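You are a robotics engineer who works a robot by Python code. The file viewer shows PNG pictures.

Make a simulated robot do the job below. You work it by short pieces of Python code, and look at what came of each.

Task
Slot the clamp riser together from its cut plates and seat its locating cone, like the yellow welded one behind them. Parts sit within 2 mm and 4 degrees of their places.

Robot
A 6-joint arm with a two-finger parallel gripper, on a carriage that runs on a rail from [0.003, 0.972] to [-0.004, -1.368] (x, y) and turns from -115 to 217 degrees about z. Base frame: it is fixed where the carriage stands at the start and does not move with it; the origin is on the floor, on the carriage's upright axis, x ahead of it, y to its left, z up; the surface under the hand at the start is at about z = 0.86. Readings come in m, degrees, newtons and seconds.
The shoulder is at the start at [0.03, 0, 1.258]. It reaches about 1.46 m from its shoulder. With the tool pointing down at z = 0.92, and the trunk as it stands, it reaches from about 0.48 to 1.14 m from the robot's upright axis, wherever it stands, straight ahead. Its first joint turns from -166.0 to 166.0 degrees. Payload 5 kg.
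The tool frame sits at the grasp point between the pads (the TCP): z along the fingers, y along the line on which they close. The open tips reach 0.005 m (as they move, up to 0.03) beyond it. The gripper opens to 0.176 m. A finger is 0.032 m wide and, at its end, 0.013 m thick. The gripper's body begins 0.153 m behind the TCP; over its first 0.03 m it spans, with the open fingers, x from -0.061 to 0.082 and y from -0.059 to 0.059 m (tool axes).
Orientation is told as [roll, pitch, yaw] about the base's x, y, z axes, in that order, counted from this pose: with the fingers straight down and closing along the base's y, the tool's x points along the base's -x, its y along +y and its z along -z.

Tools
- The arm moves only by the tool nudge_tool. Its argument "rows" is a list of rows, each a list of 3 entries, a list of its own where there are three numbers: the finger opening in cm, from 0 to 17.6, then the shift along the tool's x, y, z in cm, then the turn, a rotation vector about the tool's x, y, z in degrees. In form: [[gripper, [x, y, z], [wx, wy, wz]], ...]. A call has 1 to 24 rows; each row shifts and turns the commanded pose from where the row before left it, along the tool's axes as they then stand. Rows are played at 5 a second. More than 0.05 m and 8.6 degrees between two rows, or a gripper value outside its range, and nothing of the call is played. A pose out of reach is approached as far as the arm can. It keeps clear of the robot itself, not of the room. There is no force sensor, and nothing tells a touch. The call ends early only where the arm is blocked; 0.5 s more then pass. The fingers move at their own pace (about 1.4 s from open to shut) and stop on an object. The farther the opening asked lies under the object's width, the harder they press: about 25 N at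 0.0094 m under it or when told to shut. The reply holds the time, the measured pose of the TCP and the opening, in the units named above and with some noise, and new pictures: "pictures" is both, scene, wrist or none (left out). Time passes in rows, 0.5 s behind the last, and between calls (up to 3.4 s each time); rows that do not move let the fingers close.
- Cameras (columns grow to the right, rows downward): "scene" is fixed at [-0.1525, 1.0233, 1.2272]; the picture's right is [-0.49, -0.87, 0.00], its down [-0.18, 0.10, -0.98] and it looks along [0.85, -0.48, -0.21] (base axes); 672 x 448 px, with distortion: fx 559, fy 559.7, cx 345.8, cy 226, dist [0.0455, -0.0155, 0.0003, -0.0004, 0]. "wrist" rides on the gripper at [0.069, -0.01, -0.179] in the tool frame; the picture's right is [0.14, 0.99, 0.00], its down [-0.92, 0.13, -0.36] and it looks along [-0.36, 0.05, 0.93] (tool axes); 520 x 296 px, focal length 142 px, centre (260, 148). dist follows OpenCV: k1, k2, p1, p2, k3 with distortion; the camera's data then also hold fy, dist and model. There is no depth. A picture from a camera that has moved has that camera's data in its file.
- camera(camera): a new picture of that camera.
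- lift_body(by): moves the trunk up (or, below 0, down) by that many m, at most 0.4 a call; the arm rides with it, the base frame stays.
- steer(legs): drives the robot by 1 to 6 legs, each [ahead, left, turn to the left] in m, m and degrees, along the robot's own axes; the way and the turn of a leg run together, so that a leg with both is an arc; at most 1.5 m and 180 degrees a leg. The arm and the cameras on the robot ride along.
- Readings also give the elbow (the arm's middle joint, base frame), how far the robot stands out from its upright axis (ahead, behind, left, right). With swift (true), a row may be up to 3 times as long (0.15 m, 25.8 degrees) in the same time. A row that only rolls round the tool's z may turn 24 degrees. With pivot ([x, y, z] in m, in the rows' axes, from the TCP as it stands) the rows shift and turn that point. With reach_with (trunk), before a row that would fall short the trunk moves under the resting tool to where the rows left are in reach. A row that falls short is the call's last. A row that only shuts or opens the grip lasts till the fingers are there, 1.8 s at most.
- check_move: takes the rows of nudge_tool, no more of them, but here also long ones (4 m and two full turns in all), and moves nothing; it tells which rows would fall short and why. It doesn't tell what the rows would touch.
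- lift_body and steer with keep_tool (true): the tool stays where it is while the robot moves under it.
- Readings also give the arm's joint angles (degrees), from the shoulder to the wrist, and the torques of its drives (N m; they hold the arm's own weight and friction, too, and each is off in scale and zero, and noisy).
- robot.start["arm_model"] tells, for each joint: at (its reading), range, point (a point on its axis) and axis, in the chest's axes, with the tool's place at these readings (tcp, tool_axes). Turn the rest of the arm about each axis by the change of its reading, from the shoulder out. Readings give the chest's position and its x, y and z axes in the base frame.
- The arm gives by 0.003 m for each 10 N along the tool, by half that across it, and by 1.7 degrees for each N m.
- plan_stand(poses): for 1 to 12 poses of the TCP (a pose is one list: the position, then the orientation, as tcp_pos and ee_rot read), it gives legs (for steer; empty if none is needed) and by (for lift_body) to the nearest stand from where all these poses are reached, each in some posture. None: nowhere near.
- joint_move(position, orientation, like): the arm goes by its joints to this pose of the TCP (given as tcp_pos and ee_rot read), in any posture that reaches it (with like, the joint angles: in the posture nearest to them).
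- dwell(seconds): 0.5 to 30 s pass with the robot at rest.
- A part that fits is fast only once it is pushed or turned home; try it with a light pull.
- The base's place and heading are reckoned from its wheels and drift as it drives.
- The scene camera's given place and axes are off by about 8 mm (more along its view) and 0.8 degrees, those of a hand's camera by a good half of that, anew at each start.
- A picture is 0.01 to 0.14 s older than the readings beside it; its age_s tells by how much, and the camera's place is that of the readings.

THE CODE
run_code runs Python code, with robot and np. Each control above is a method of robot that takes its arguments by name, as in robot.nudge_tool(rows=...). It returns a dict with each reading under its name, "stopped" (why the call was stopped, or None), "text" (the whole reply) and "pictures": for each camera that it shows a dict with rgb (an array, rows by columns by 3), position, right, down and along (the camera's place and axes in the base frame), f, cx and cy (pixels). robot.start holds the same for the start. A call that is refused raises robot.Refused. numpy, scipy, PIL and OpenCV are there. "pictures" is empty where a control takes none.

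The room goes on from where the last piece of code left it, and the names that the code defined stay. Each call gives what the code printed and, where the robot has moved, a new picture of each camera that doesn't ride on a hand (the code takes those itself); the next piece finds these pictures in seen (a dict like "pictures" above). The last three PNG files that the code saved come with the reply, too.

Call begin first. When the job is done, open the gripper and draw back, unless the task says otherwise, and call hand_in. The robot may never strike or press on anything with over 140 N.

Request:
begin()

```text
The code runs in /workdir/runs/start0.
clock: 0.0
tcp_pos: [0.803, 0.0271, 1.1916]
ee_rot: [0.0, 0.0, 0.0]
gripper_width: 0.1759
joint angles: [-2.0, 31.8, 0.0, 97.5, 0.0, 50.8, 2.0]
joint torques: [-5.71, -74.08, 5.85, -14.7, -0.84, 0.13, -0.44]
elbow: [0.4098, 0.0129, 1.7868]
trunk travel left (down, up): [-0.225, 0.125]
robot x, y, heading: [-0.0037, 0.0008, 0.2]
stands out: [0.864, 0.247, 1.202, 1.598]
chest position: [0.0005, -0.0008, 1.2588]
chest axes: [[1.0, 0.0, 0.0], [0.0, 1.0, 0.0], [0.0, 0.0, 1.0]]
at 0 s; pictures: scene
```

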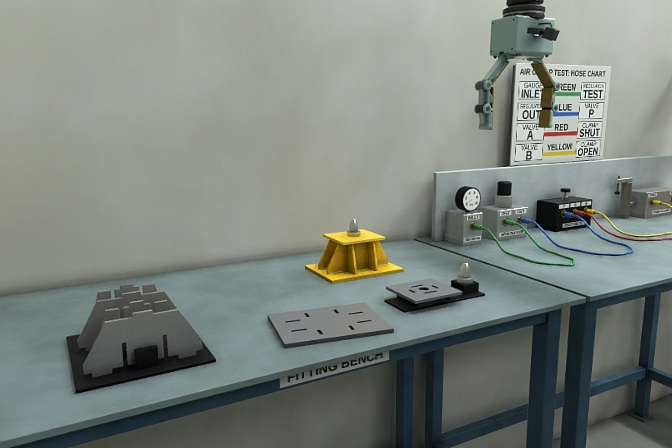

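```python
from PIL import Image
import cv2
print({k:v for k,v in robot.start.items() if k not in('pictures',)})
r=robot.camera(camera='wrist')
p=r['pictures']['wrist']
print({k:v for k,v in p.items() if k!='rgb'})
Image.fromarray(p['rgb']).resize((1040,592),Image.LANCZOS).save('w0.png')
s=robot.start['pictures']['scene']
print({k:v for k,v in s.items() if k!='rgb'})
Image.fromarray(s['rgb'][200:420,40:260]).resize((1100,1100),Image.LANCZOS).save('s0.png')
Image.fromarray(s['rgb'][200:360,250:500]).resize((1500,960),Image.LANCZOS).save('s1.png')
```

```text
{'stopped': None, 'text': 'clock: 0.0\ntcp_pos: [0.803, 0.0271, 1.1916]\nee_rot: [0.0, 0.0, 0.0]\ngripper_width: 0.1759\njoint angles: [-2.0, 31.8, 0.0, 97.5, 0.0, 50.8, 2.0]\njoint torques: [-5.71, -74.08, 5.85, -14.7, -0.84, 0.13, -0.44]\nelbow: [0.4098, 0.0129, 1.7868]\ntrunk travel left (down, up): [-0.225, 0.125]\nrobot x, y, heading: [-0.0037, 0.0008, 0.2]\nstands out: [0.864, 0.247, 1.202, 1.598]\nchest position: [0.0005, -0.0008, 1.2588]\nchest axes: [[1.0, 0.0, 0.0], [0.0, 1.0, 0.0], [0.0, 0.0, 1.0]]', 'clock': 0.0, 'tcp_pos': [0.803, 0.0271, 1.1916], 'ee_rot': [0.0, 0.0, 0.0], 'gripper_width': 0.1759, 'joint angles': [-2.0, 31.8, 0.0, 97.5, 0.0, 50.8, 2.0], 'joint torques': [-5.71, -74.08, 5.85, -14.7, -0.84, 0.13, -0.44], 'elbow': [0.4098, 0.0129, 1.7868], 'trunk travel left (down, up)': [-0.225, 0.125], 'robot x, y, heading': [-0.0037, 0.0008, 0.2], 'stands out': [0.864, 0.247, 1.202, 1.598], 'chest position': [0.0005, -0.0008, 1.2588], 'chest axes': [[1.0, 0.0, 0.0], [0.0, 1.0, 0.0], [0.0, 0.0, 1.0]], 'arm_model': {'at': [-2.0, 31.76, 0.0, 97.47, 0.0, 50.77, 2.0], 'range': [[-164.0, 164.0], [-84.0, 118.0], [0.0, 0.0], [2.0, 147.0], [-164.0, 164.0], [-115.0, 115.0], [-172.0, 172.0]], 'point': [[0.03, 0.0,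 -0.178], [0.03, 0.0, 0.0], [0.1325, 0.0036, 0.1657], [0.41, 0.0133, 0.5286], [0.555, 0.0183, 0.4683], [0.8026, 0.027, 0.266], [0.8026, 0.027, 0.196]], 'axis': [[0.0, 0.0, -1.0], [-0.0349, 0.9994, 0.0], [0.0, 0.0, 0.0], [-0.0349, 0.9994, 0.0], [0.7742, 0.027, -0.6324], [-0.0349, 0.9994, -0.0001], [0.0, -0.0001, -1.0]], 'slides': [False, False, False, False, False, False, False], 'tcp': [0.8026, 0.0269, -0.067], 'tool_axes': [[-1.0, 0.0, 0.0], [0.0, 1.0, -0.0001], [0.0, -0.0001, -1.0]]}}
{'position': array([0.7349, 0.0181, 1.3701]), 'right': array([-1.381e-01,  9.904e-01, -2.000e-04]), 'down': array([0.9228, 0.1287, 0.3632]), 'along': array([ 0.3597,  0.05  , -0.9317]), 'f': 142.4, 'cx': 260.0, 'cy': 148.0, 'age_s': 0.043}
{'position': array([-0.1525,  1.0233,  1.2272]), 'right': array([-0.4871, -0.8733,  0.    ]), 'down': array([-0.1811,  0.101 , -0.9783]), 'along': array([ 0.8543, -0.4766, -0.2073]), 'f': 559.0, 'cx': 345.8, 'cy': 226.0, 'fy': 559.7, 'dist': array([ 0.0455, -0.0155,  0.0003, -0.0004,  0.    ]), 'model': 'radial', 'age_s': 0.017}
at 0 s; pictures: w0.png, s0.png, s1.png
```

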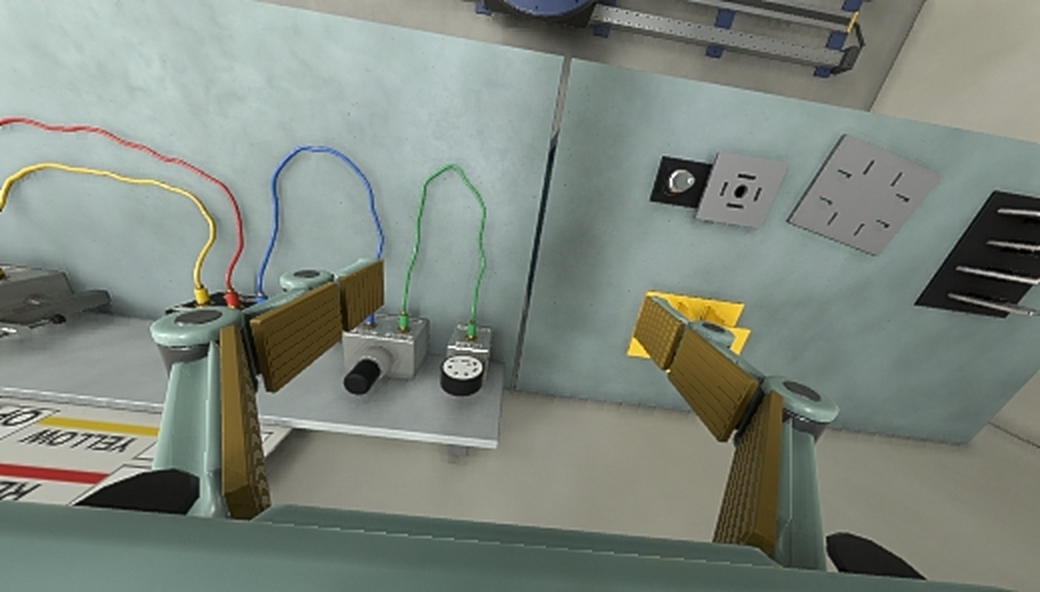

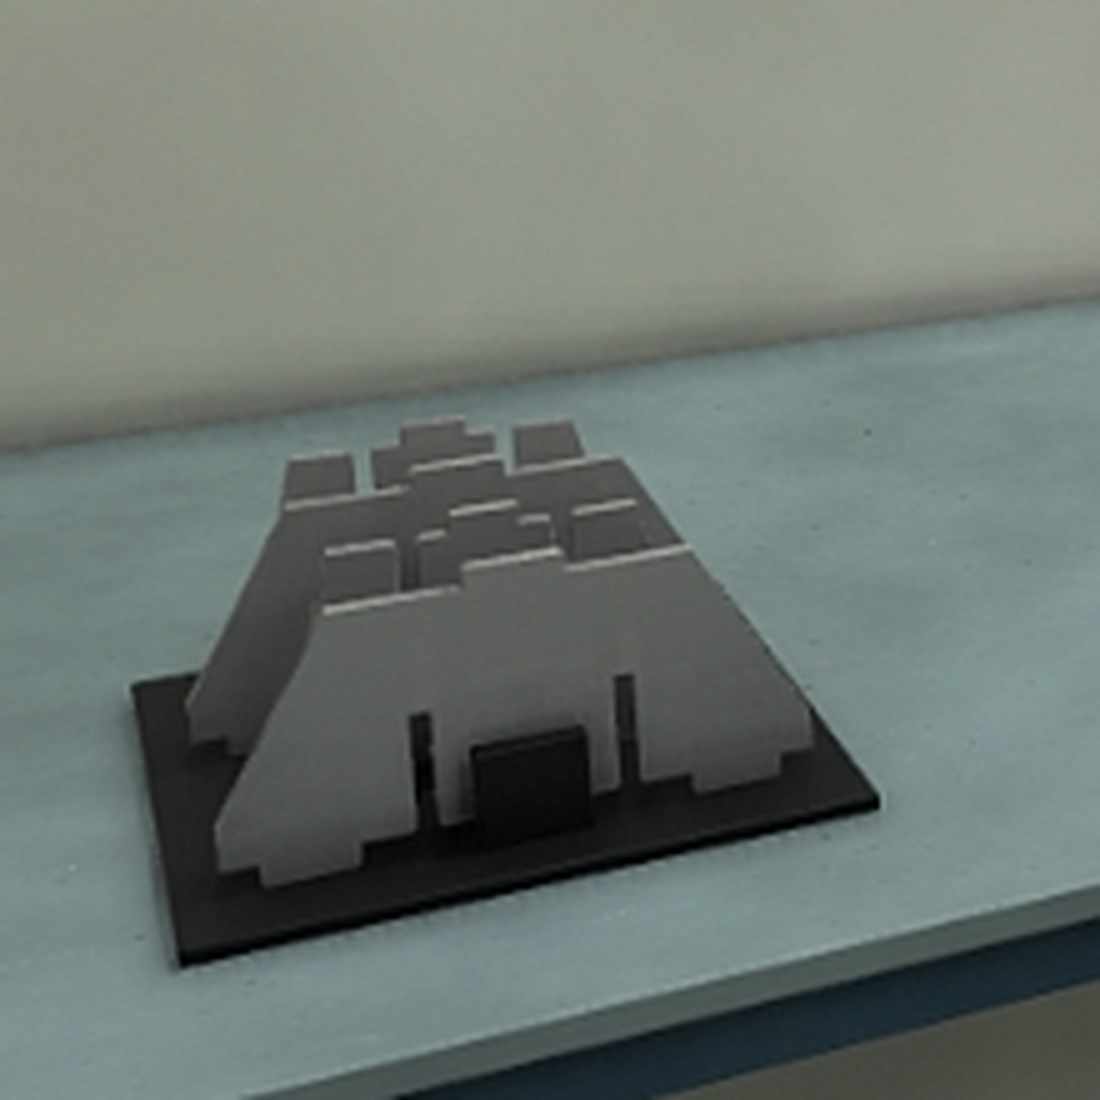

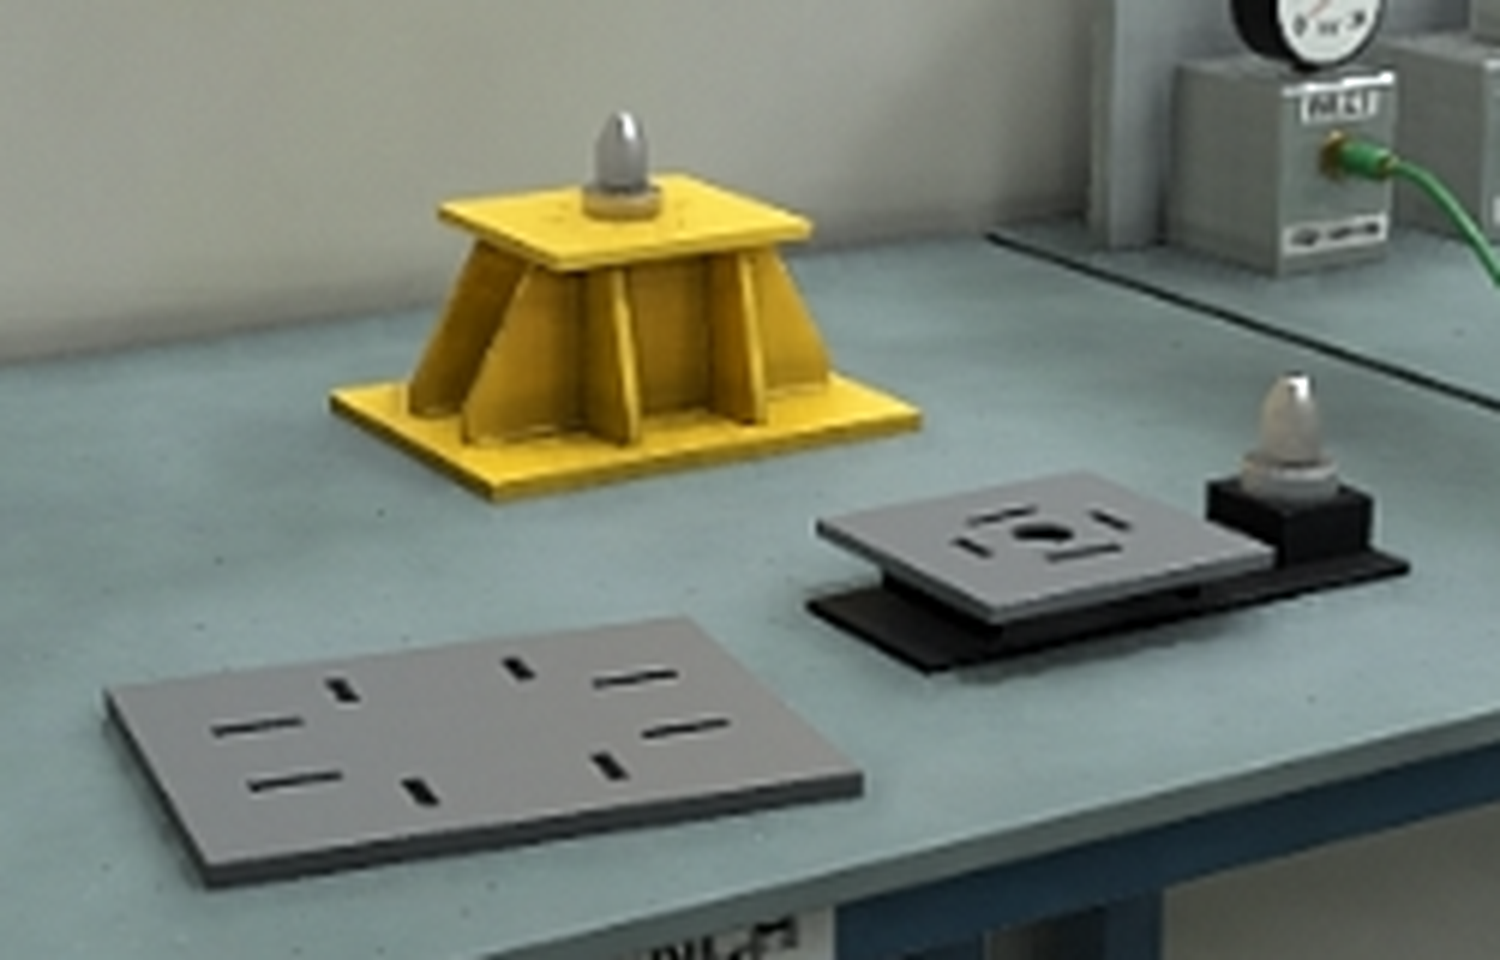

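```python
from scipy.spatial.transform import Rotation as Rot
import time, pickle
def camR(p): return np.array([p['right'],p['down'],p['along']]).T
def ray(p,u,v):
    if 'dist' in p:
        K=np.array([[p['f'],0,p['cx']],[0,p['fy'],p['cy']],[0,0,1]])
        x,y=cv2.undistortPoints(np.array([[[u,v]]],float),K,np.array(p['dist']))[0,0]
    else:
        x,y=(u-p['cx'])/p['f'],(v-p['cy'])/p['f']
    d=camR(p)@np.array([x,y,1]); return d/np.linalg.norm(d)
def onz(p,u,v,z):
    d=ray(p,u,v); o=np.array(p['position']); return o+d*(z-o[2])/d[2]
def proj(p,X):
    X=np.atleast_2d(X); c=(X-p['position'])@camR(p); x=c[:,0]/c[:,2]; y=c[:,1]/c[:,2]
    if 'dist' in p:
        k1,k2,p1,p2,k3=p['dist']; r2=x*x+y*y; f=1+k1*r2+k2*r2*r2+k3*r2**3
        x,y=x*f+2*p1*x*y+p2*(r2+2*x*x), y*f+p1*(r2+2*y*y)+2*p2*x*y
        return np.c_[x*p['f']+p['cx'],y*p['fy']+p['cy']]
    return np.c_[x*p['f']+p['cx'],y*p['f']+p['cy']]
W0=p; S0=s
np.set_printoptions(precision=4,suppress=True,linewidth=160)
for n,(u,v) in dict(b1=(105,692),b2=(687,620),b3=(863,775),b4=(207,868)).items():
    print(n,onz(s,250+u/6,200+v/6,0.868))
for n,(u,v) in dict(b1=(843,134),b2=(940,174),b3=(877,255),b4=(788,221)).items():
    print(n,onz(W0,u/2,v/2,0.868))
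for n,(u,v) in dict(r1=(132,685),r2=(880,797),r3=(180,955)).items():
    print(n,onz(s,40+u/5,200+v/5,0.866))
for n,(u,v) in dict(y1=(330,395),y2=(921,412),y3=(495,485)).items():
    print(n,onz(s,250+u/6,200+v/6,0.868))
for n,(u,v) in dict(h1=(808,603),h2=(928,667),h3=(1408,567)).items():
    print(n,onz(s,250+u/6,200+v/6,0.864))
```

```text
b1 [0.7315 0.6884 0.868 ]
b2 [0.7006 0.5072 0.868 ]
b3 [0.5702 0.529  0.868 ]
b4 [0.6015 0.7113 0.868 ]
b1 [0.593  0.5032 0.868 ]
b2 [0.6244 0.69   0.868 ]
b3 [0.7623 0.6675 0.868 ]
b4 [0.7284 0.4814 0.868 ]
r1 [0.8067 1.0001 0.866 ]
r2 [0.6072 0.8169 0.866 ]
r3 [0.6065 1.0003 0.866 ]
y1 [0.9852 0.497  0.868 ]
y2 [0.8547 0.3108 0.868 ]
y3 [0.8527 0.4948 0.868 ]
h1 [0.7048 0.4594 0.864 ]
h2 [0.6389 0.4589 0.864 ]
h3 [0.6388 0.2665 0.864 ]
at 0 s; pictures: none, as the robot has not moved
```

```python
r=robot.steer(legs=[[0,0.55,0]])
print(r['text'])
w=robot.camera(camera='wrist')['pictures']['wrist']
Image.fromarray(w['rgb']).resize((1560,888),Image.LANCZOS).save('w0.png')
print({k:v for k,v in r['pictures']['scene'].items() if k!='rgb'})
```

```text
clock: 3.4
tcp_pos: [0.8057, 0.5802, 1.1903]
ee_rot: [-0.1, 0.0, 0.0]
gripper_width: 0.1759
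joint angles: [-2.0, 31.8, 0.0, 97.5, -0.1, 50.8, 2.1]
joint torques: [-5.52, -73.7, 5.86, -14.19, -0.76, 0.04, -0.47]
elbow: [0.4141, 0.5676, 1.7862]
trunk travel left (down, up): [-0.225, 0.125]
robot x, y, heading: [0.0003, 0.5529, -0.2]
stands out: [0.864, 0.247, 0.65, 2.151]
chest position: [0.0031, 0.5531, 1.2571]
chest axes: [[1.0, 0.0008, 0.0], [-0.0008, 1.0, 0.0001], [0.0, -0.0001, 1.0]]
{'position': array([-0.1525,  1.0233,  1.2272]), 'right': array([-0.4871, -0.8733,  0.    ]), 'down': array([-0.1811,  0.101 , -0.9783]), 'along': array([ 0.8543, -0.4766, -0.2073]), 'f': 559.0, 'cx': 345.8, 'cy': 226.0, 'fy': 559.7, 'dist': array([ 0.0455, -0.0155,  0.0003, -0.0004,  0.    ]), 'model': 'radial', 'age_s': 0.017}
at 3 s; pictures: scene, w0.png
```

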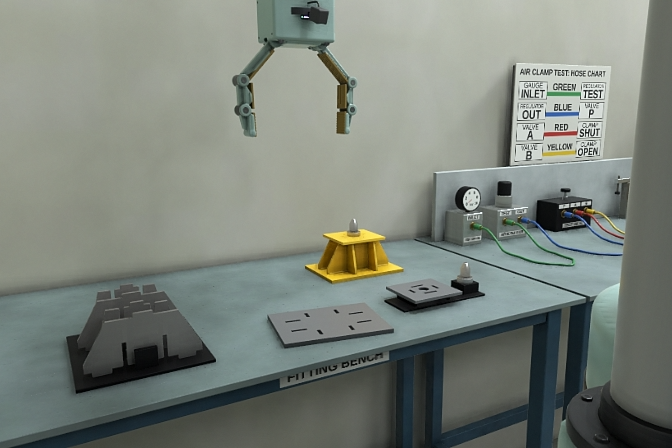

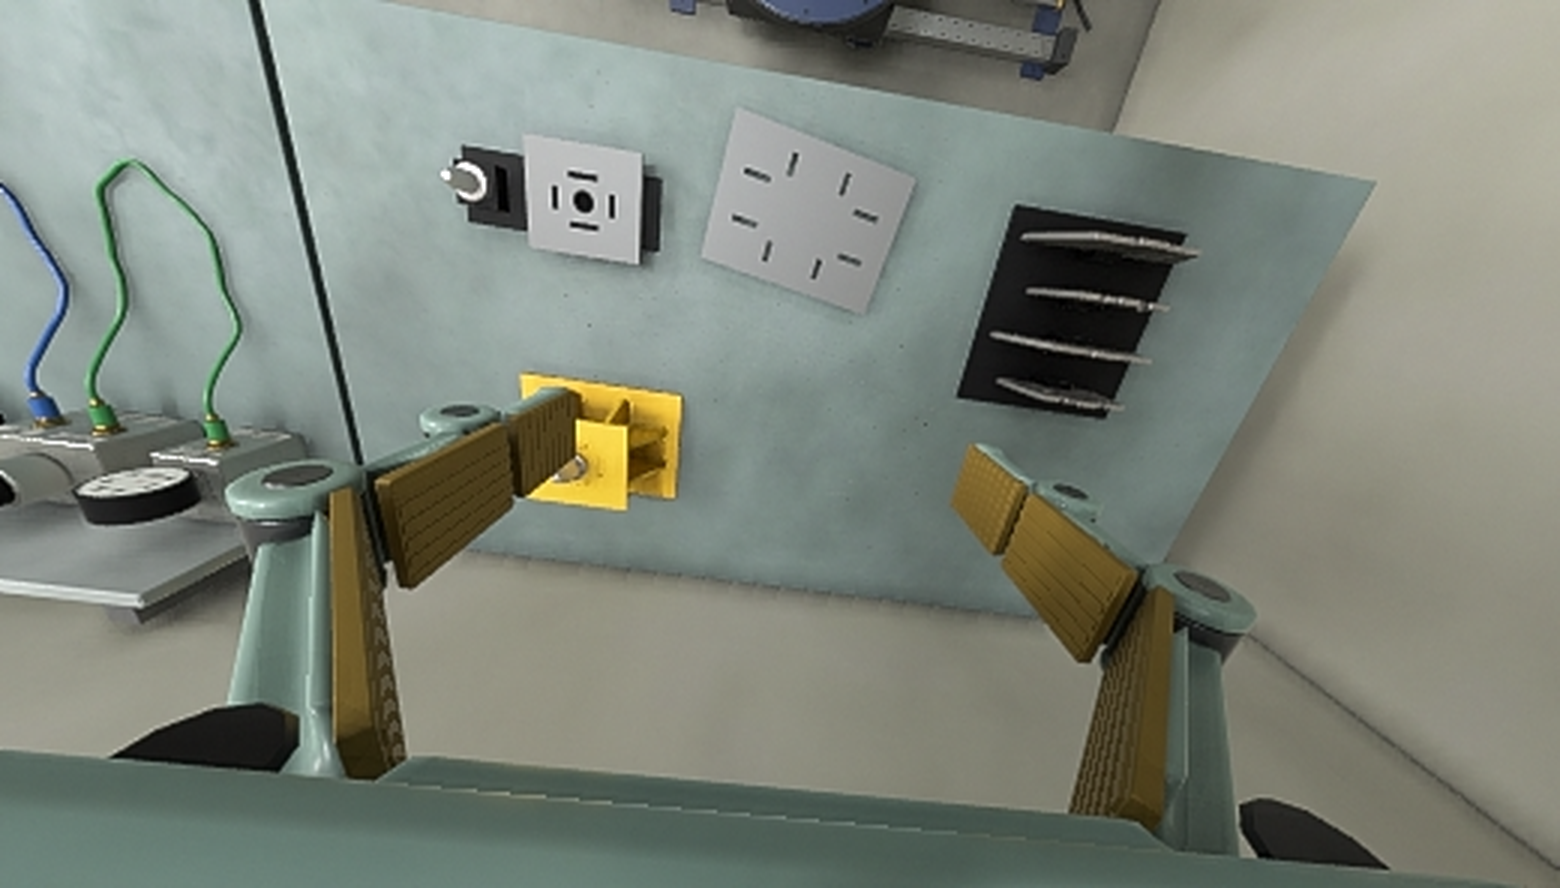

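```python
R0=np.diag([-1.,1,-1])
def Rof(e): return Rot.from_euler('xyz',e,degrees=True).as_matrix()@R0
def eof(R): return Rot.from_matrix(R@R0.T).as_euler('xyz',degrees=True)
class St: pass
st=St(); st.grip=17.6; st.last=r
def meas(r=None):
    r=r or st.last
    return np.array(r['tcp_pos']),Rof(r['ee_rot'])
st.p,st.R=meas(r)
def mkrows(p0,Ra,p1,Rb,grip,step=0.03,astep=6.0):
    rv=Rot.from_matrix(Ra.T@Rb).as_rotvec()
    n=int(max(1,np.ceil(np.linalg.norm(p1-p0)/step-1e-9),np.ceil(np.degrees(np.linalg.norm(rv))/astep-1e-9)))
    rows=[];Rc=Ra.copy()
    for i in range(n):
        d=Rc.T@((p1-p0)/n)
        rows.append([float(grip),[float(x) for x in d*100],[float(x) for x in np.degrees(rv/n)]])
        Rc=Rc@Rot.from_rotvec(rv/n).as_matrix()
    return rows
def play(rows,pictures=None):
    for i in range(0,len(rows),24):
        kw={}
        if pictures and i+24>=len(rows): kw['pictures']=pictures
        r=robot.nudge_tool(rows=rows[i:i+24],**kw); st.last=r
        if r['stopped']:
            print('STOPPED',r['stopped']); print(r['text']); st.p,st.R=meas(r); raise RuntimeError('stopped')
    return r
def goto(p=None,e=None,grip=None,step=0.03,astep=6.0,R=None,hold=0,pictures=None):
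    p=st.p.copy() if p is None else np.array(p,float)
    Rb=R if R is not None else (st.R if e is None else Rof(e))
    if grip is not None: st.grip=grip
    rows=mkrows(st.p,st.R,p,Rb,st.grip,step,astep)+[[float(st.grip),[0,0,0],[0,0,0]]]*hold
    r=play(rows,pictures); st.p,st.R=p,Rb
    return r
def rep(r=None):
    r=r or st.last
    print('t',r['clock'],'tcp',r['tcp_pos'],'rot',r['ee_rot'],'w',r['gripper_width'],'| cmd',st.p,np.round(eof(st.R),2))
def up(img,k,box=None):
    if box is not None: img=img[box[1]:box[3],box[0]:box[2]]
    return Image.fromarray(img).resize((int(img.shape[1]*k),int(img.shape[0]*k)),Image.BICUBIC)
r=goto([0.72,0.585,1.05],[0,0,0]); rep()
for i in range(6):
    r=robot.camera(camera='wrist'); 
    w=r['pictures']['wrist']
    print({k:v for k,v in r.items() if k not in ('pictures','text')} if i==0 else '', w['position'],w['along'],w['right'])
for i in range(5):
    r=robot.dwell(seconds=0.5); rep(r); print(r['joint angles'],r['joint torques'],r['chest position'],r['robot x, y, heading'])
up(w['rgb'],3).save('w0.png')
```

```text
t 5.1 tcp [0.7186, 0.5855, 1.0511] rot [0.0, -0.2, 0.1] w 0.1759 | cmd [0.72  0.585 1.05 ] [0. 0. 0.]
{'stopped': None, 'taken': ''} [0.6475 0.5752 1.2302] [ 0.3616  0.05   -0.931 ] [-0.1392  0.9903 -0.0009]
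 [0.6475 0.5752 1.2302] [ 0.3616  0.05   -0.931 ] [-0.1392  0.9903 -0.0009]
 [0.6475 0.5752 1.2302] [ 0.3616  0.05   -0.931 ] [-0.1392  0.9903 -0.0009]
 [0.6475 0.5752 1.2302] [ 0.3616  0.05   -0.931 ] [-0.1392  0.9903 -0.0009]
 [0.6475 0.5752 1.2302] [ 0.3616  0.05   -0.931 ] [-0.1392  0.9903 -0.0009]
 [0.6475 0.5752 1.2302] [ 0.3616  0.05   -0.931 ] [-0.1392  0.9903 -0.0009]
t 5.6 tcp [0.7191, 0.5855, 1.051] rot [-0.1, 0.0, 0.1] w 0.1759 | cmd [0.72  0.585 1.05 ] [0. 0. 0.]
[-2.6, 34.8, 0.0, 114.4, 0.0, 30.8, 2.6] [-5.63, -71.6, 5.95, -10.09, -0.69, 0.19, -0.56] [0.0014, 0.5529, 1.2592] [0.0003, 0.5534, -0.1]
t 6.1 tcp [0.7191, 0.5855, 1.051] rot [-0.1, 0.0, 0.1] w 0.1759 | cmd [0.72  0.585 1.05 ] [0. 0. 0.]
[-2.6, 34.8, 0.0, 114.4, 0.0, 30.8, 2.6] [-5.7, -71.44, 5.59, -10.91, -0.75, 0.14, -0.48] [0.0014, 0.5529, 1.2592] [0.0003, 0.5534, -0.1]
t 6.6 tcp [0.7191, 0.5855, 1.051] rot [-0.1, 0.0, 0.1] w 0.1759 | cmd [0.72  0.585 1.05 ] [0. 0. 0.]
[-2.6, 34.8, 0.0, 114.4, 0.0, 30.8, 2.6] [-5.31, -71.95, 5.06, -10.85, -0.72, 0.12, -0.56] [0.0014, 0.5529, 1.2592] [0.0003, 0.5534, -0.1]
t 7.1 tcp [0.7191, 0.5855, 1.051] rot [-0.1, 0.0, 0.1] w 0.1759 | cmd [0.72  0.585 1.05 ] [0. 0. 0.]
[-2.6, 34.8, 0.0, 114.4, 0.0, 30.8, 2.6] [-5.39, -71.39, 5.36, -10.22, -0.6, 0.14, -0.43] [0.0014, 0.5529, 1.2592] [0.0003, 0.5534, -0.1]
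t 7.6 tcp [0.7191, 0.5855, 1.051] rot [-0.1, 0.0, 0.1] w 0.1759 | cmd [0.72  0.585 1.05 ] [0. 0. 0.]
[-2.6, 34.8, 0.0, 114.4, 0.0, 30.8, 2.6] [-5.79, -71.91, 5.69, -10.21, -0.69, 0.19, -0.48] [0.0014, 0.5529, 1.2592] [0.0003, 0.5534, -0.1]
at 8 s; pictures: scene, w0.png
```

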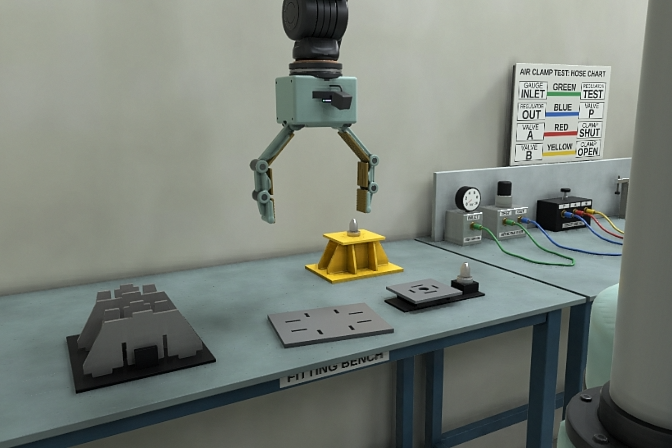

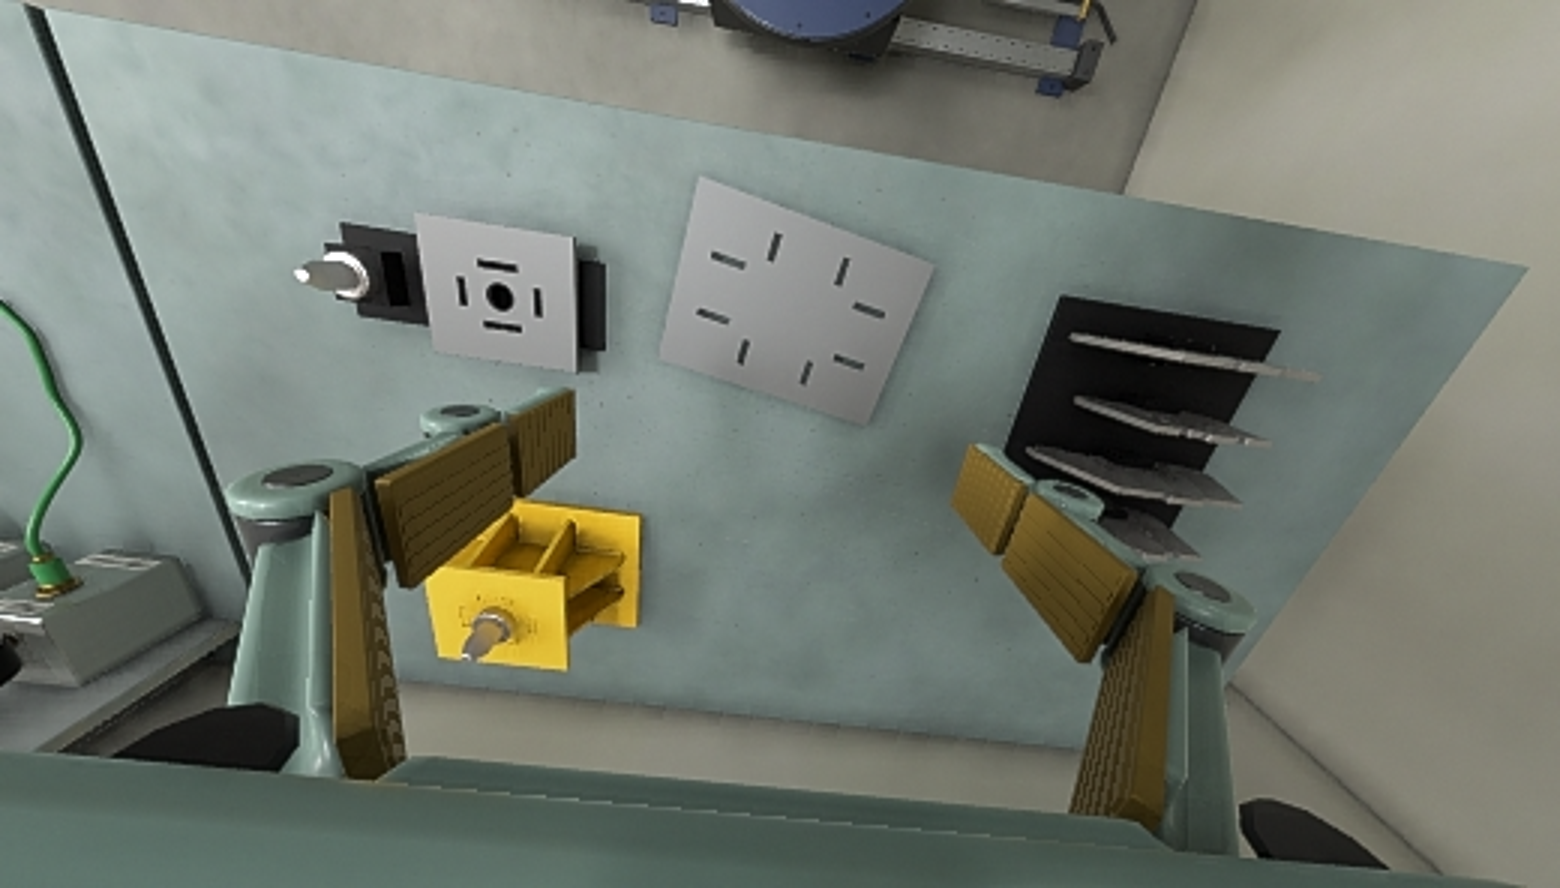

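```python
V=[]
def snap(tag='',n=3,scene=False):
    r=robot.dwell(seconds=0.5); st.last=r
    ims=[]
    for i in range(n):
        w=robot.camera(camera='wrist')['pictures']['wrist']; ims.append(w['rgb'].astype(np.float32))
    d=dict(tag=tag,img=np.mean(ims,0),cam={k:v for k,v in w.items() if k!='rgb'},cp=st.p.copy(),cR=st.R.copy(),mp=np.array(r['tcp_pos']),mR=Rof(r['ee_rot']),w=r['gripper_width'],q=np.array(r['joint angles']),tq=np.array(r['joint torques']),chest=np.array(r['chest position']),t=r['clock'],sd=float(np.std(ims[0]-ims[-1])))
    if scene:
        d['simg']=np.mean([robot.camera(camera='scene')['pictures']['scene']['rgb'].astype(np.float32) for i in range(n)],0)
    V.append(d); return d
def u8(a): return np.clip(a+0.5,0,255).astype(np.uint8)
snap('b')
poses=[([0.70,0.60,0.96],[0,0,0]),([0.68,0.59,0.92],[0,0,-10]),([0.66,0.60,0.96],[0,0,-10]),([0.68,0.60,0.96],[0,0,-45]),([0.67,0.58,0.96],[0,0,-90]),([0.67,0.56,1.0],[0,0,-100]),
([0.70,0.62,1.0],[0,0,-20]),([0.68,0.62,0.96],[0,0,40]),([0.67,0.62,0.96],[0,0,80]),([0.67,0.60,0.92],[0,0,80]),([0.65,0.64,1.0],[0,0,90])]
for P,e in poses:
    goto(P,e); d=snap('b'); print(P,e,d['mp']-d['cp'],np.degrees(Rot.from_matrix(d['mR']@d['cR'].T).as_rotvec()).round(2),d['cR'].T@(d['cam']['position']-d['cp']),d['mR'].T@(d['cam']['position']-d['mp']),round(d['sd'],2))
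up(u8(V[2]['img']),3).save('w0.png');up(u8(V[10]['img']),3).save('w1.png')
```

```text
[0.7, 0.6, 0.96] [0, 0, 0] [-0.0017  0.0005  0.0004] [-0.1  0.   0. ] [ 0.0702 -0.0086 -0.1794] [ 0.0685 -0.0094 -0.179 ] 3.12
[0.68, 0.59, 0.92] [0, 0, -10] [-0.0026  0.0014  0.0001] [ 0.03  0.2  -0.1 ] [ 0.0695 -0.0076 -0.1791] [ 0.0673 -0.0086 -0.1788] 2.88
[0.66, 0.6, 0.96] [0, 0, -10] [0.0004 0.     0.0003] [ 0.03  0.2  -0.1 ] [ 0.0686 -0.01   -0.1797] [ 0.0696 -0.0102 -0.1792] 1.6
[0.68, 0.6, 0.96] [0, 0, -45] [-0.0003  0.0016  0.    ] [-0.07  0.07  0.  ] [ 0.0701 -0.008  -0.1794] [ 0.0687 -0.0092 -0.1794] 1.29
[0.67, 0.58, 0.96] [0, 0, -90] [-0.0017 -0.0003  0.0001] [-0.1 -0.1  0.1] [ 0.0685 -0.0112 -0.1798] [ 0.0685 -0.0091 -0.1798] 1.8
[0.67, 0.56, 1.0] [0, 0, -100] [-0.0024 -0.0013  0.0001] [ 0.02  0.1  -0.  ] [ 0.0696 -0.0109 -0.1788] [ 0.0713 -0.0091 -0.1787] 3.19
[0.7, 0.62, 1.0] [0, 0, -20] [-0.0007  0.      0.0015] [0.03 0.09 0.3 ] [ 0.0708 -0.0101 -0.1795] [ 0.0705 -0.0095 -0.1779] 1.09
[0.68, 0.62, 0.96] [0, 0, 40] [-0.0011 -0.0008  0.0016] [0.08 0.06 0.1 ] [ 0.0683 -0.0082 -0.1784] [ 0.067  -0.0078 -0.1768] 1.32
[0.67, 0.62, 0.96] [0, 0, 80] [-0.0005 -0.0013  0.0005] [-0.1   0.02 -0.  ] [ 0.0684 -0.0087 -0.1792] [ 0.0674 -0.009  -0.1786] 3.26
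[0.67, 0.6, 0.92] [0, 0, 80] [-0.0022 -0.0013 -0.0006] [-0.1   0.02 -0.  ] [ 0.0685 -0.0077 -0.1802] [ 0.0672 -0.0097 -0.1807] 1.08
[0.65, 0.64, 1.0] [0, 0, 90] [-0.0024 -0.0007  0.0009] [ 0.4 -0.1 -0.2] [ 0.069  -0.0065 -0.1795] [ 0.067  -0.0095 -0.1791] 1.7
at 32 s; pictures: scene, w0.png, w1.png
```

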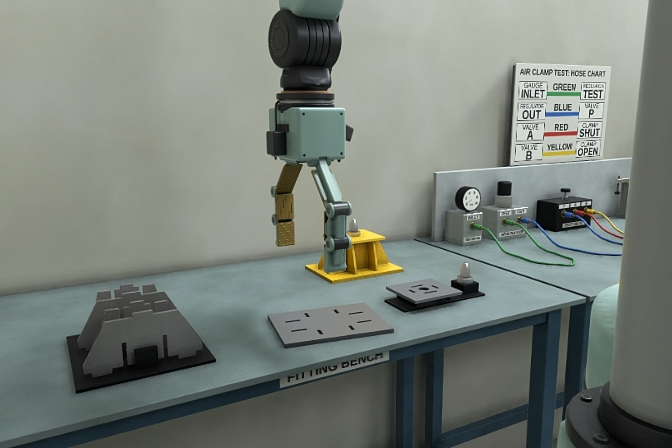

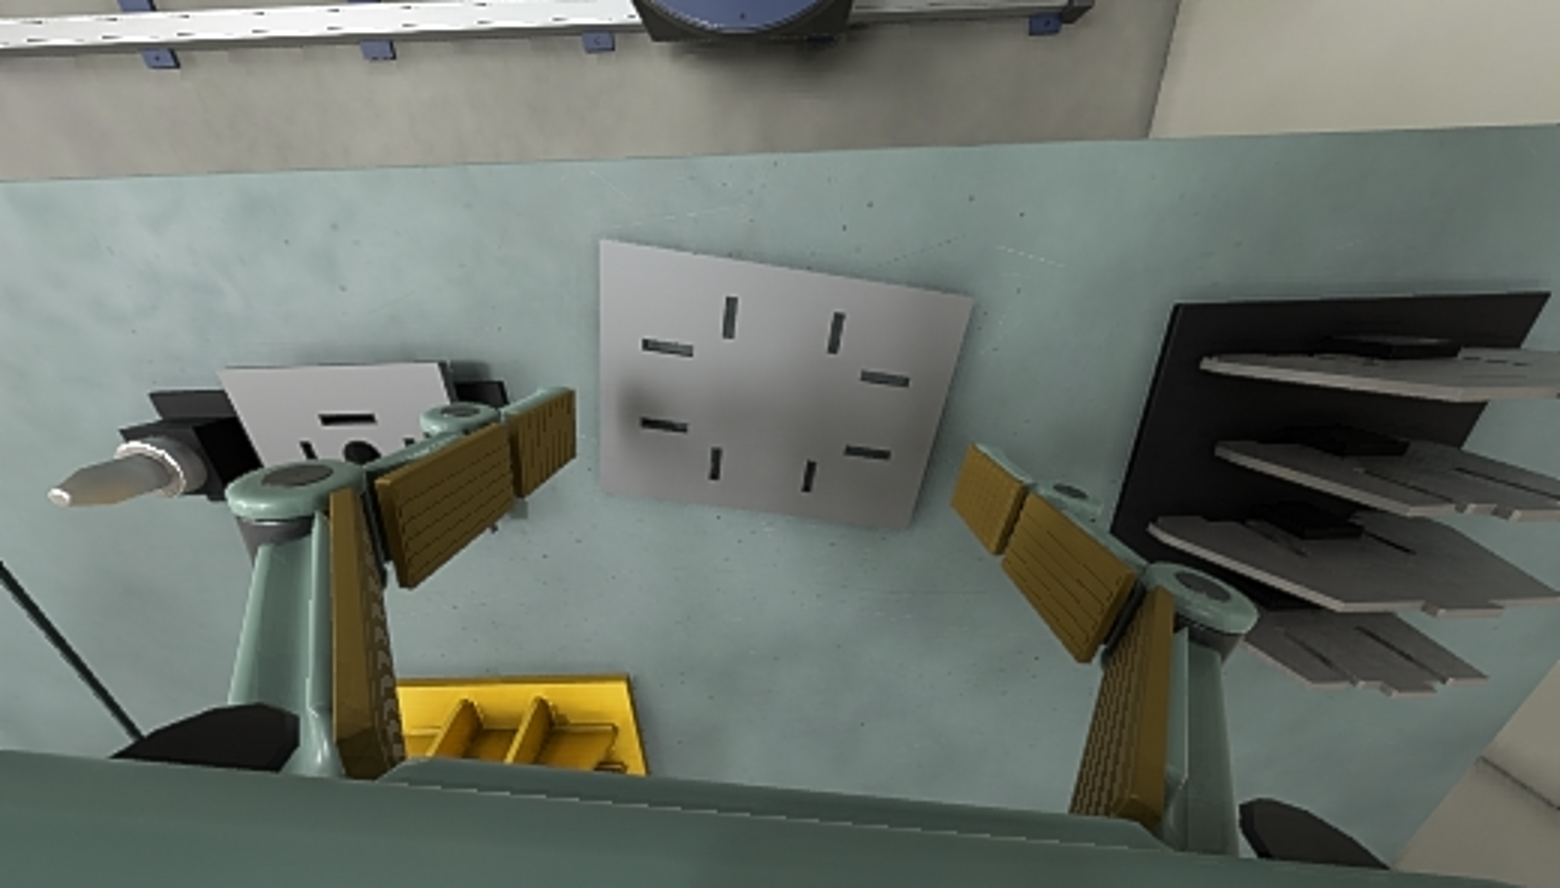

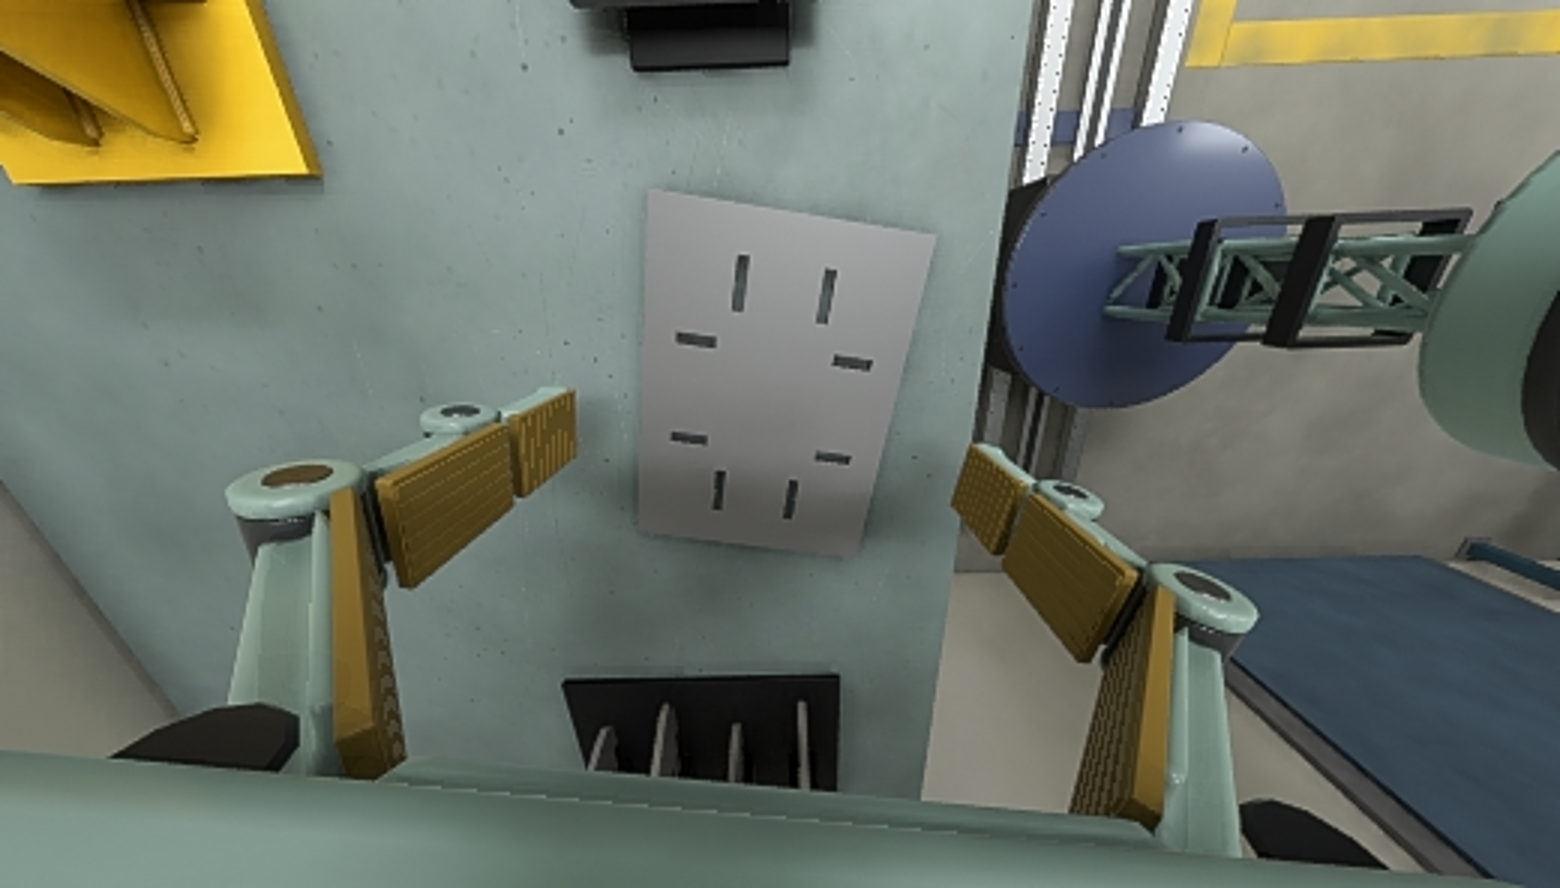

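```python
from scipy.optimize import least_squares
from scipy import ndimage as ndi
# nominal hand-eye
Rn=Rot.from_matrix([d['cR'].T@camR(d['cam']) for d in V]).mean().as_matrix()
tn=np.mean([d['mR'].T@(d['cam']['position']-d['mp']) for d in V],0)
print(Rn,tn)
HE=dict(R=Rn.copy(),t=tn.copy(),f=142.4,cx=259.5,cy=147.5)
def mkcam(p,R,he=None):
    he=he or HE
    Rc=R@he['R']; return dict(position=p+R@he['t'],right=Rc[:,0],down=Rc[:,1],along=Rc[:,2],f=he['f'],cx=he['cx'],cy=he['cy'])
def vcam(d): return mkcam(d.get('fp',d['cp']),d.get('fR',d['cR']))
def rectify(img,cam,o,ax,ay,nx,ny,res):
    X,Y=np.meshgrid((np.arange(nx)-(nx-1)/2)*res,(np.arange(ny)-(ny-1)/2)*res)
    P=np.array(o)+X.reshape(-1,1)*np.array(ax)+Y.reshape(-1,1)*np.array(ay)
    uv=proj(cam,P).astype(np.float32)
    return cv2.remap(img.astype(np.float32),uv[:,0].reshape(ny,nx),uv[:,1].reshape(ny,nx),cv2.INTER_CUBIC)
ims=[]
for d in V:
    ims.append(u8(rectify(d['img'],vcam(d),[0.67,0.6,0.868],[0,-1,0],[-1,0,0],480,400,0.0005)))
Image.fromarray(np.vstack([np.hstack(ims[i:i+4]) for i in (0,4,8)])).save('a.png')
```

```text
[[ 0.1383 -0.9231 -0.3588]
 [ 0.9904  0.1291  0.0497]
 [ 0.0004 -0.3622  0.9321]] [ 0.0686 -0.0092 -0.1789]
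at 32 s; pictures: a.png
```

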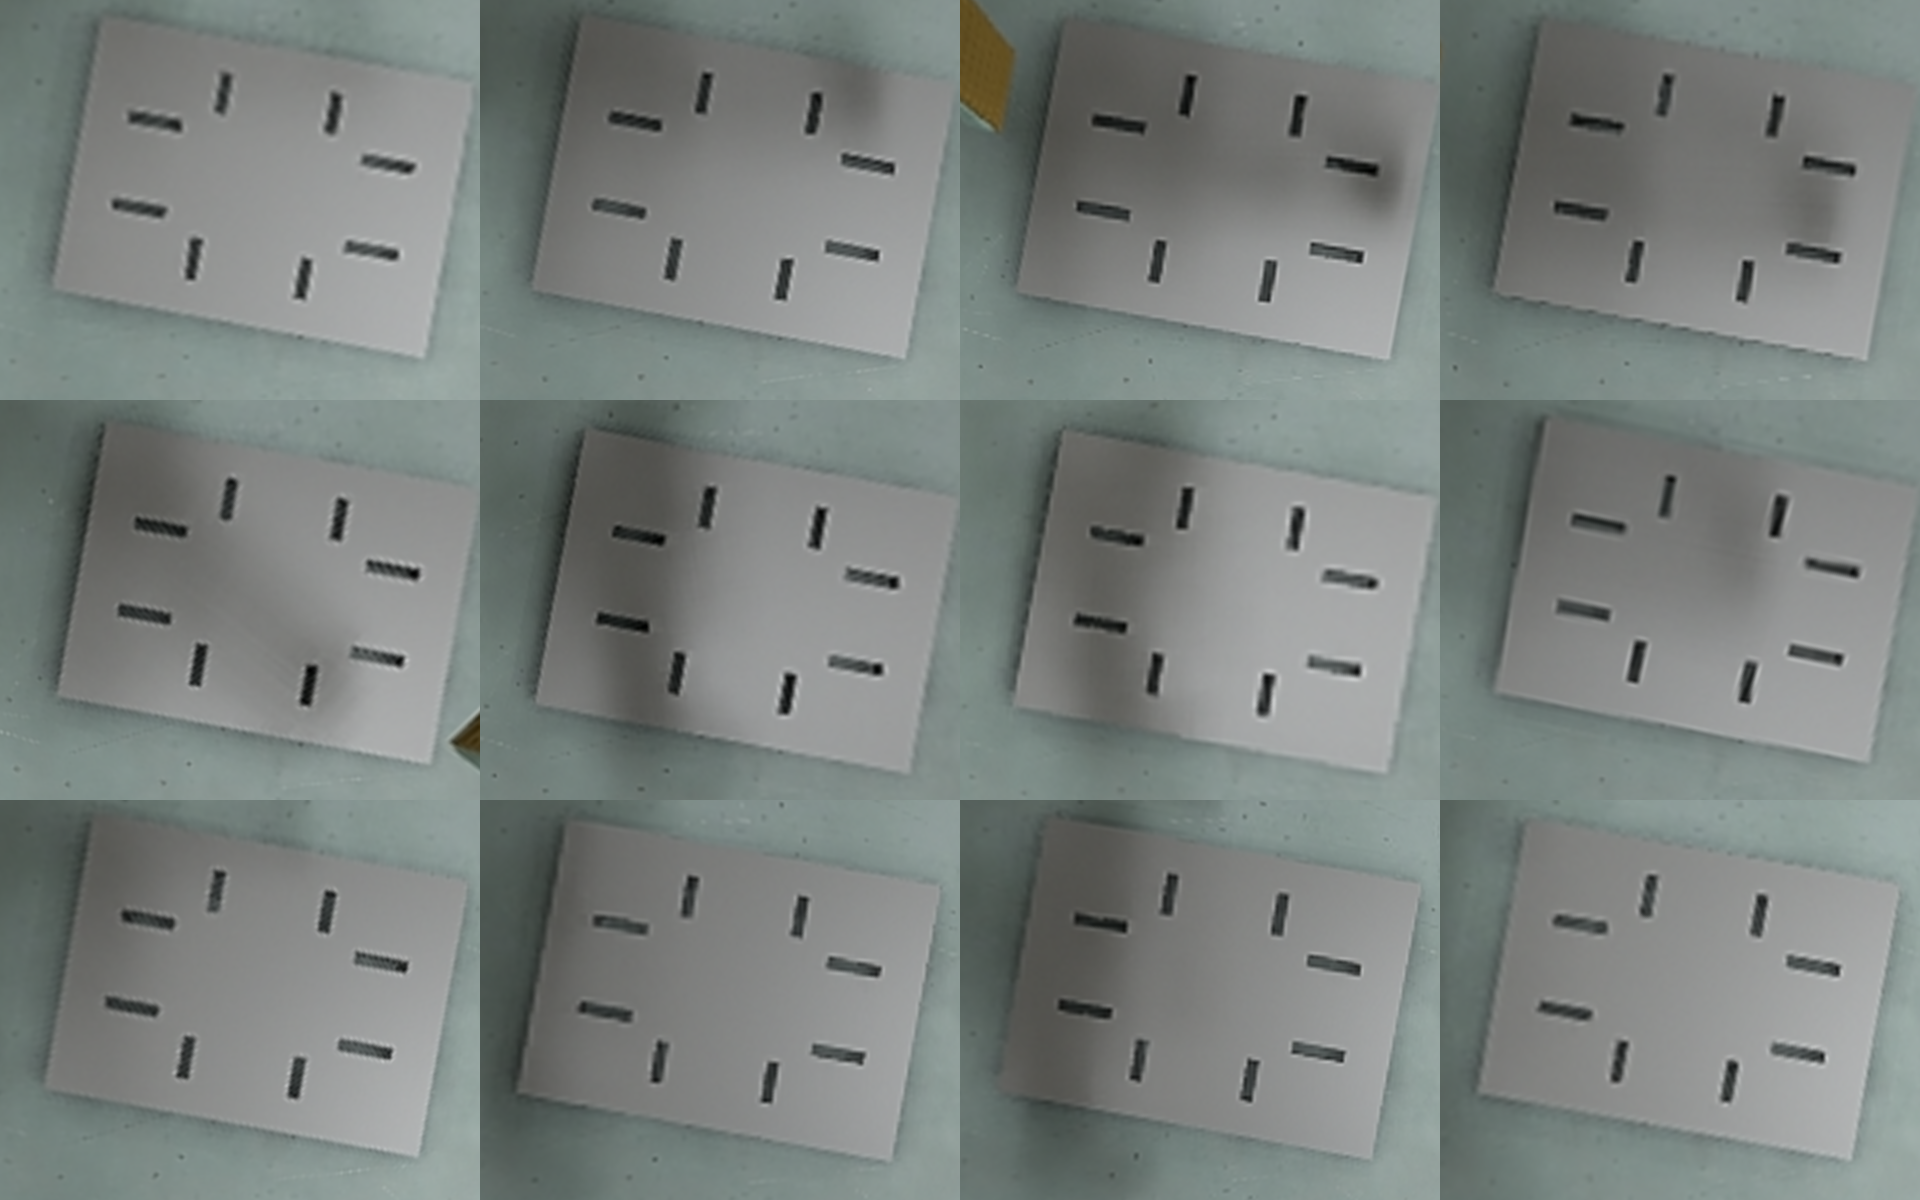

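```python
def samp(img,uv):
    uv=np.asarray(uv,np.float64); sh=uv.shape[:-1]
    c=np.vstack([uv[...,1].ravel(),uv[...,0].ravel()])
    if img.ndim==2: return ndi.map_coordinates(img,c,order=3,prefilter=False,mode='nearest').reshape(sh)
    return np.stack([ndi.map_coordinates(img[...,k],c,order=3,prefilter=False,mode='nearest') for k in range(img.shape[2])],-1).reshape(sh+(img.shape[2],))
def spl(img):
    if img.ndim==2: return ndi.spline_filter(img.astype(float),3)
    return np.stack([ndi.spline_filter(img[...,k].astype(float),3) for k in range(img.shape[2])],-1)
def getspl(d,key):
    if key not in d:
        im=d['img']
        d[key]=spl({'gray':lambda:im.mean(2),'rg':lambda:(im[...,0]-im[...,1])/(im.mean(2)+10)*300,'rgb':lambda:im}[key]())
    return d[key]
def edge_meas(S,cam,A,B,pol=0,search=2.0,chunk=5.0,trim=1.2,minc=4,mask=None):
    # returns list of (t, uv, strength); pol=+1: brighter on the normal side n=(-dy,dx)
    a,b=proj(cam,np.array([A,B])); L=np.linalg.norm(b-a)
    if L<2*trim+0.5: return []
    t=(b-a)/L; n=np.array([-t[1],t[0]])
    k=max(1,int(round((L-2*trim)/chunk))); e=np.linspace(trim,L-trim,k+1); out=[]
    off=np.arange(-search-1,search+1.001,0.1)
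    for i in range(k):
        ss=np.linspace(e[i],e[i+1],max(3,int((e[i+1]-e[i])*2)))
        c=a+t*ss.mean()
        if c[0]<4 or c[1]<4 or c[0]>S.shape[1]-5 or c[1]>S.shape[0]-5: continue
        if mask is not None and mask[int(round(c[1])),int(round(c[0]))]: continue
        uv=a+ss[:,None,None]*t+off[None,:,None]*n
        pr=samp(S,uv).mean(0)
        g=(pr[10:]-pr[:-10]); o=off[5:-5]
        if g.ndim==2: g=np.linalg.norm(g,axis=1)/1.7
        else: g=np.abs(g) if pol==0 else g*pol
        m=np.abs(o)<=search+0.01
        j=np.argmax(np.where(m,g*np.exp(-0.5*(o/(1.5*search))**2),-1e9))
        while 0<j<len(g)-1 and max(g[j-1],g[j+1])>g[j]: j+= 1 if g[j+1]>g[j-1] else -1
        if j<=0 or j>=len(g)-1 or abs(o[j])>search or g[j]<minc: continue
        dd=0.5*(g[j-1]-g[j+1])/(g[j-1]-2*g[j]+g[j+1]-1e-12)
        out.append((c+n*(o[j]+0.1*dd),g[j]))
    return out
def linedist(cam,A,B,uv):
    a=proj(cam,A); b=proj(cam,B); t=b-a; t/=np.linalg.norm(t,axis=1)[:,None]
    return (uv[:,0]-a[:,0])*(-t[:,1])+(uv[:,1]-a[:,1])*t[:,0]
def rect(cx,cy,hx,hy,z=0):
    c=np.array([[cx-hx,cy-hy,z],[cx+hx,cy-hy,z],[cx+hx,cy+hy,z],[cx-hx,cy+hy,z]])
    return [(c[i],c[(i+1)%4]) for i in range(4)]
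def Rz(a): return Rot.from_euler('z',a,degrees=True).as_matrix()
def base_model(b):
    x,y,z,yaw,hx,hy,la,lb,ll,sa,sb,sl,w=b
    segs=rect(0,0,hx,hy)
    for i in(-1,1):
        for j in(-1,1):
            segs+=rect(i*la,j*lb,w/2,ll/2); segs+=rect(i*sa,j*sb,sl/2,w/2)
    return np.array(segs)@Rz(yaw).T+[x,y,z]
# initial slot centroids
def slot_centroids(d,z=0.868):
    cam=vcam(d); im=rectify(d['img'],cam,[0.675,0.59,z],[1,0,0],[0,1,0],300,380,0.0005).mean(2)
    bg=ndi.grey_closing(im,size=(25,25)); m=(im/bg)<0.78
    lab,n=ndi.label(m); out=[]
    for k in range(1,n+1):
        yy,xx=np.nonzero(lab==k)
        if 250<len(yy)<900:
            out.append([0.675+(xx.mean()-149.5)*0.0005,0.59+(yy.mean()-189.5)*0.0005,z])
    return np.array(out)
B=np.array([0.6755,0.590,0.868,-10.5,0.07,0.095,0.022,0.0595,0.027,0.042,0.028,0.021,0.006])
def slots_of(B):
    return np.array([[i*a,j*b,0] for i in(-1,1) for j in(-1,1) for a,b in((B[6],B[7]),(B[9],B[10]))])@Rz(B[3]).T+B[:3]
obs=[]
for vi,d in enumerate(V):
    C=slot_centroids(d); Sx=slots_of(B)
    for k,sx in enumerate(Sx):
        dd=np.linalg.norm(C-sx,axis=1); j=dd.argmin()
        if dd[j]<0.012: obs.append((vi,k,*proj(vcam(d),C[j])[0]))
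obs=np.array(obs); print(len(obs))
def he_of(x): return dict(R=Rn@Rot.from_rotvec(np.radians(x[3:6])).as_matrix(),t=tn+x[:3]/1000,f=142.4,cx=259.5,cy=147.5)
def f(x):
    he=he_of(x); b=B.copy(); b[[0,1,2,3,6,7,9,10]]=x[6:]; Sx=slots_of(b); res=[]
    for vi,d in enumerate(V):
        o=obs[obs[:,0]==vi]; res.append((proj(mkcam(d['cp'],d['cR'],he),Sx[o[:,1].astype(int)])-o[:,2:]).ravel())
    return np.r_[np.concatenate(res)/0.2,x[:3]/4,x[3:6]/0.5]
so=least_squares(f,np.r_[np.zeros(6),B[[0,1,2,3,6,7,9,10]]],x_scale=np.r_[np.ones(6),.001,.001,.001,1,.001,.001,.001,.001])
print(so.x, np.std(so.fun[:-6])*0.2); print(np.sqrt(np.diag(np.linalg.inv(so.jac.T@so.jac))))
print((so.fun[:-6]*0.2).reshape(-1,8,2).mean(1))
HE=he_of(so.x); hx=so.x[:6].copy(); B[[0,1,2,3,6,7,9,10]]=so.x[6:]
```

```text
96
[  4.9057   4.7268  -0.0015  -0.0269  -0.379    0.03     0.6722   0.5908   0.8683 -10.498    0.0221   0.0592   0.0421   0.0281] 0.22653915869707011
[0.5229 0.5027 4.     0.0877 0.1176 0.1227 0.0001 0.0001 0.004  0.1494 0.0001 0.0002 0.0001 0.0001]
[[ 0.0816 -0.1019]
 [-0.1371 -0.0266]
 [ 0.5275  0.289 ]
 [-0.1069  0.2635]
 [-0.0986 -0.1873]
 [-0.1798 -0.0538]
 [-0.2496  0.1624]
 [ 0.2465  0.0445]
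 [-0.0583 -0.0671]
 [-0.387  -0.1767]
 [ 0.0371 -0.2212]
 [ 0.301   0.0845]]
at 32 s; pictures: none, as the robot has not moved
```

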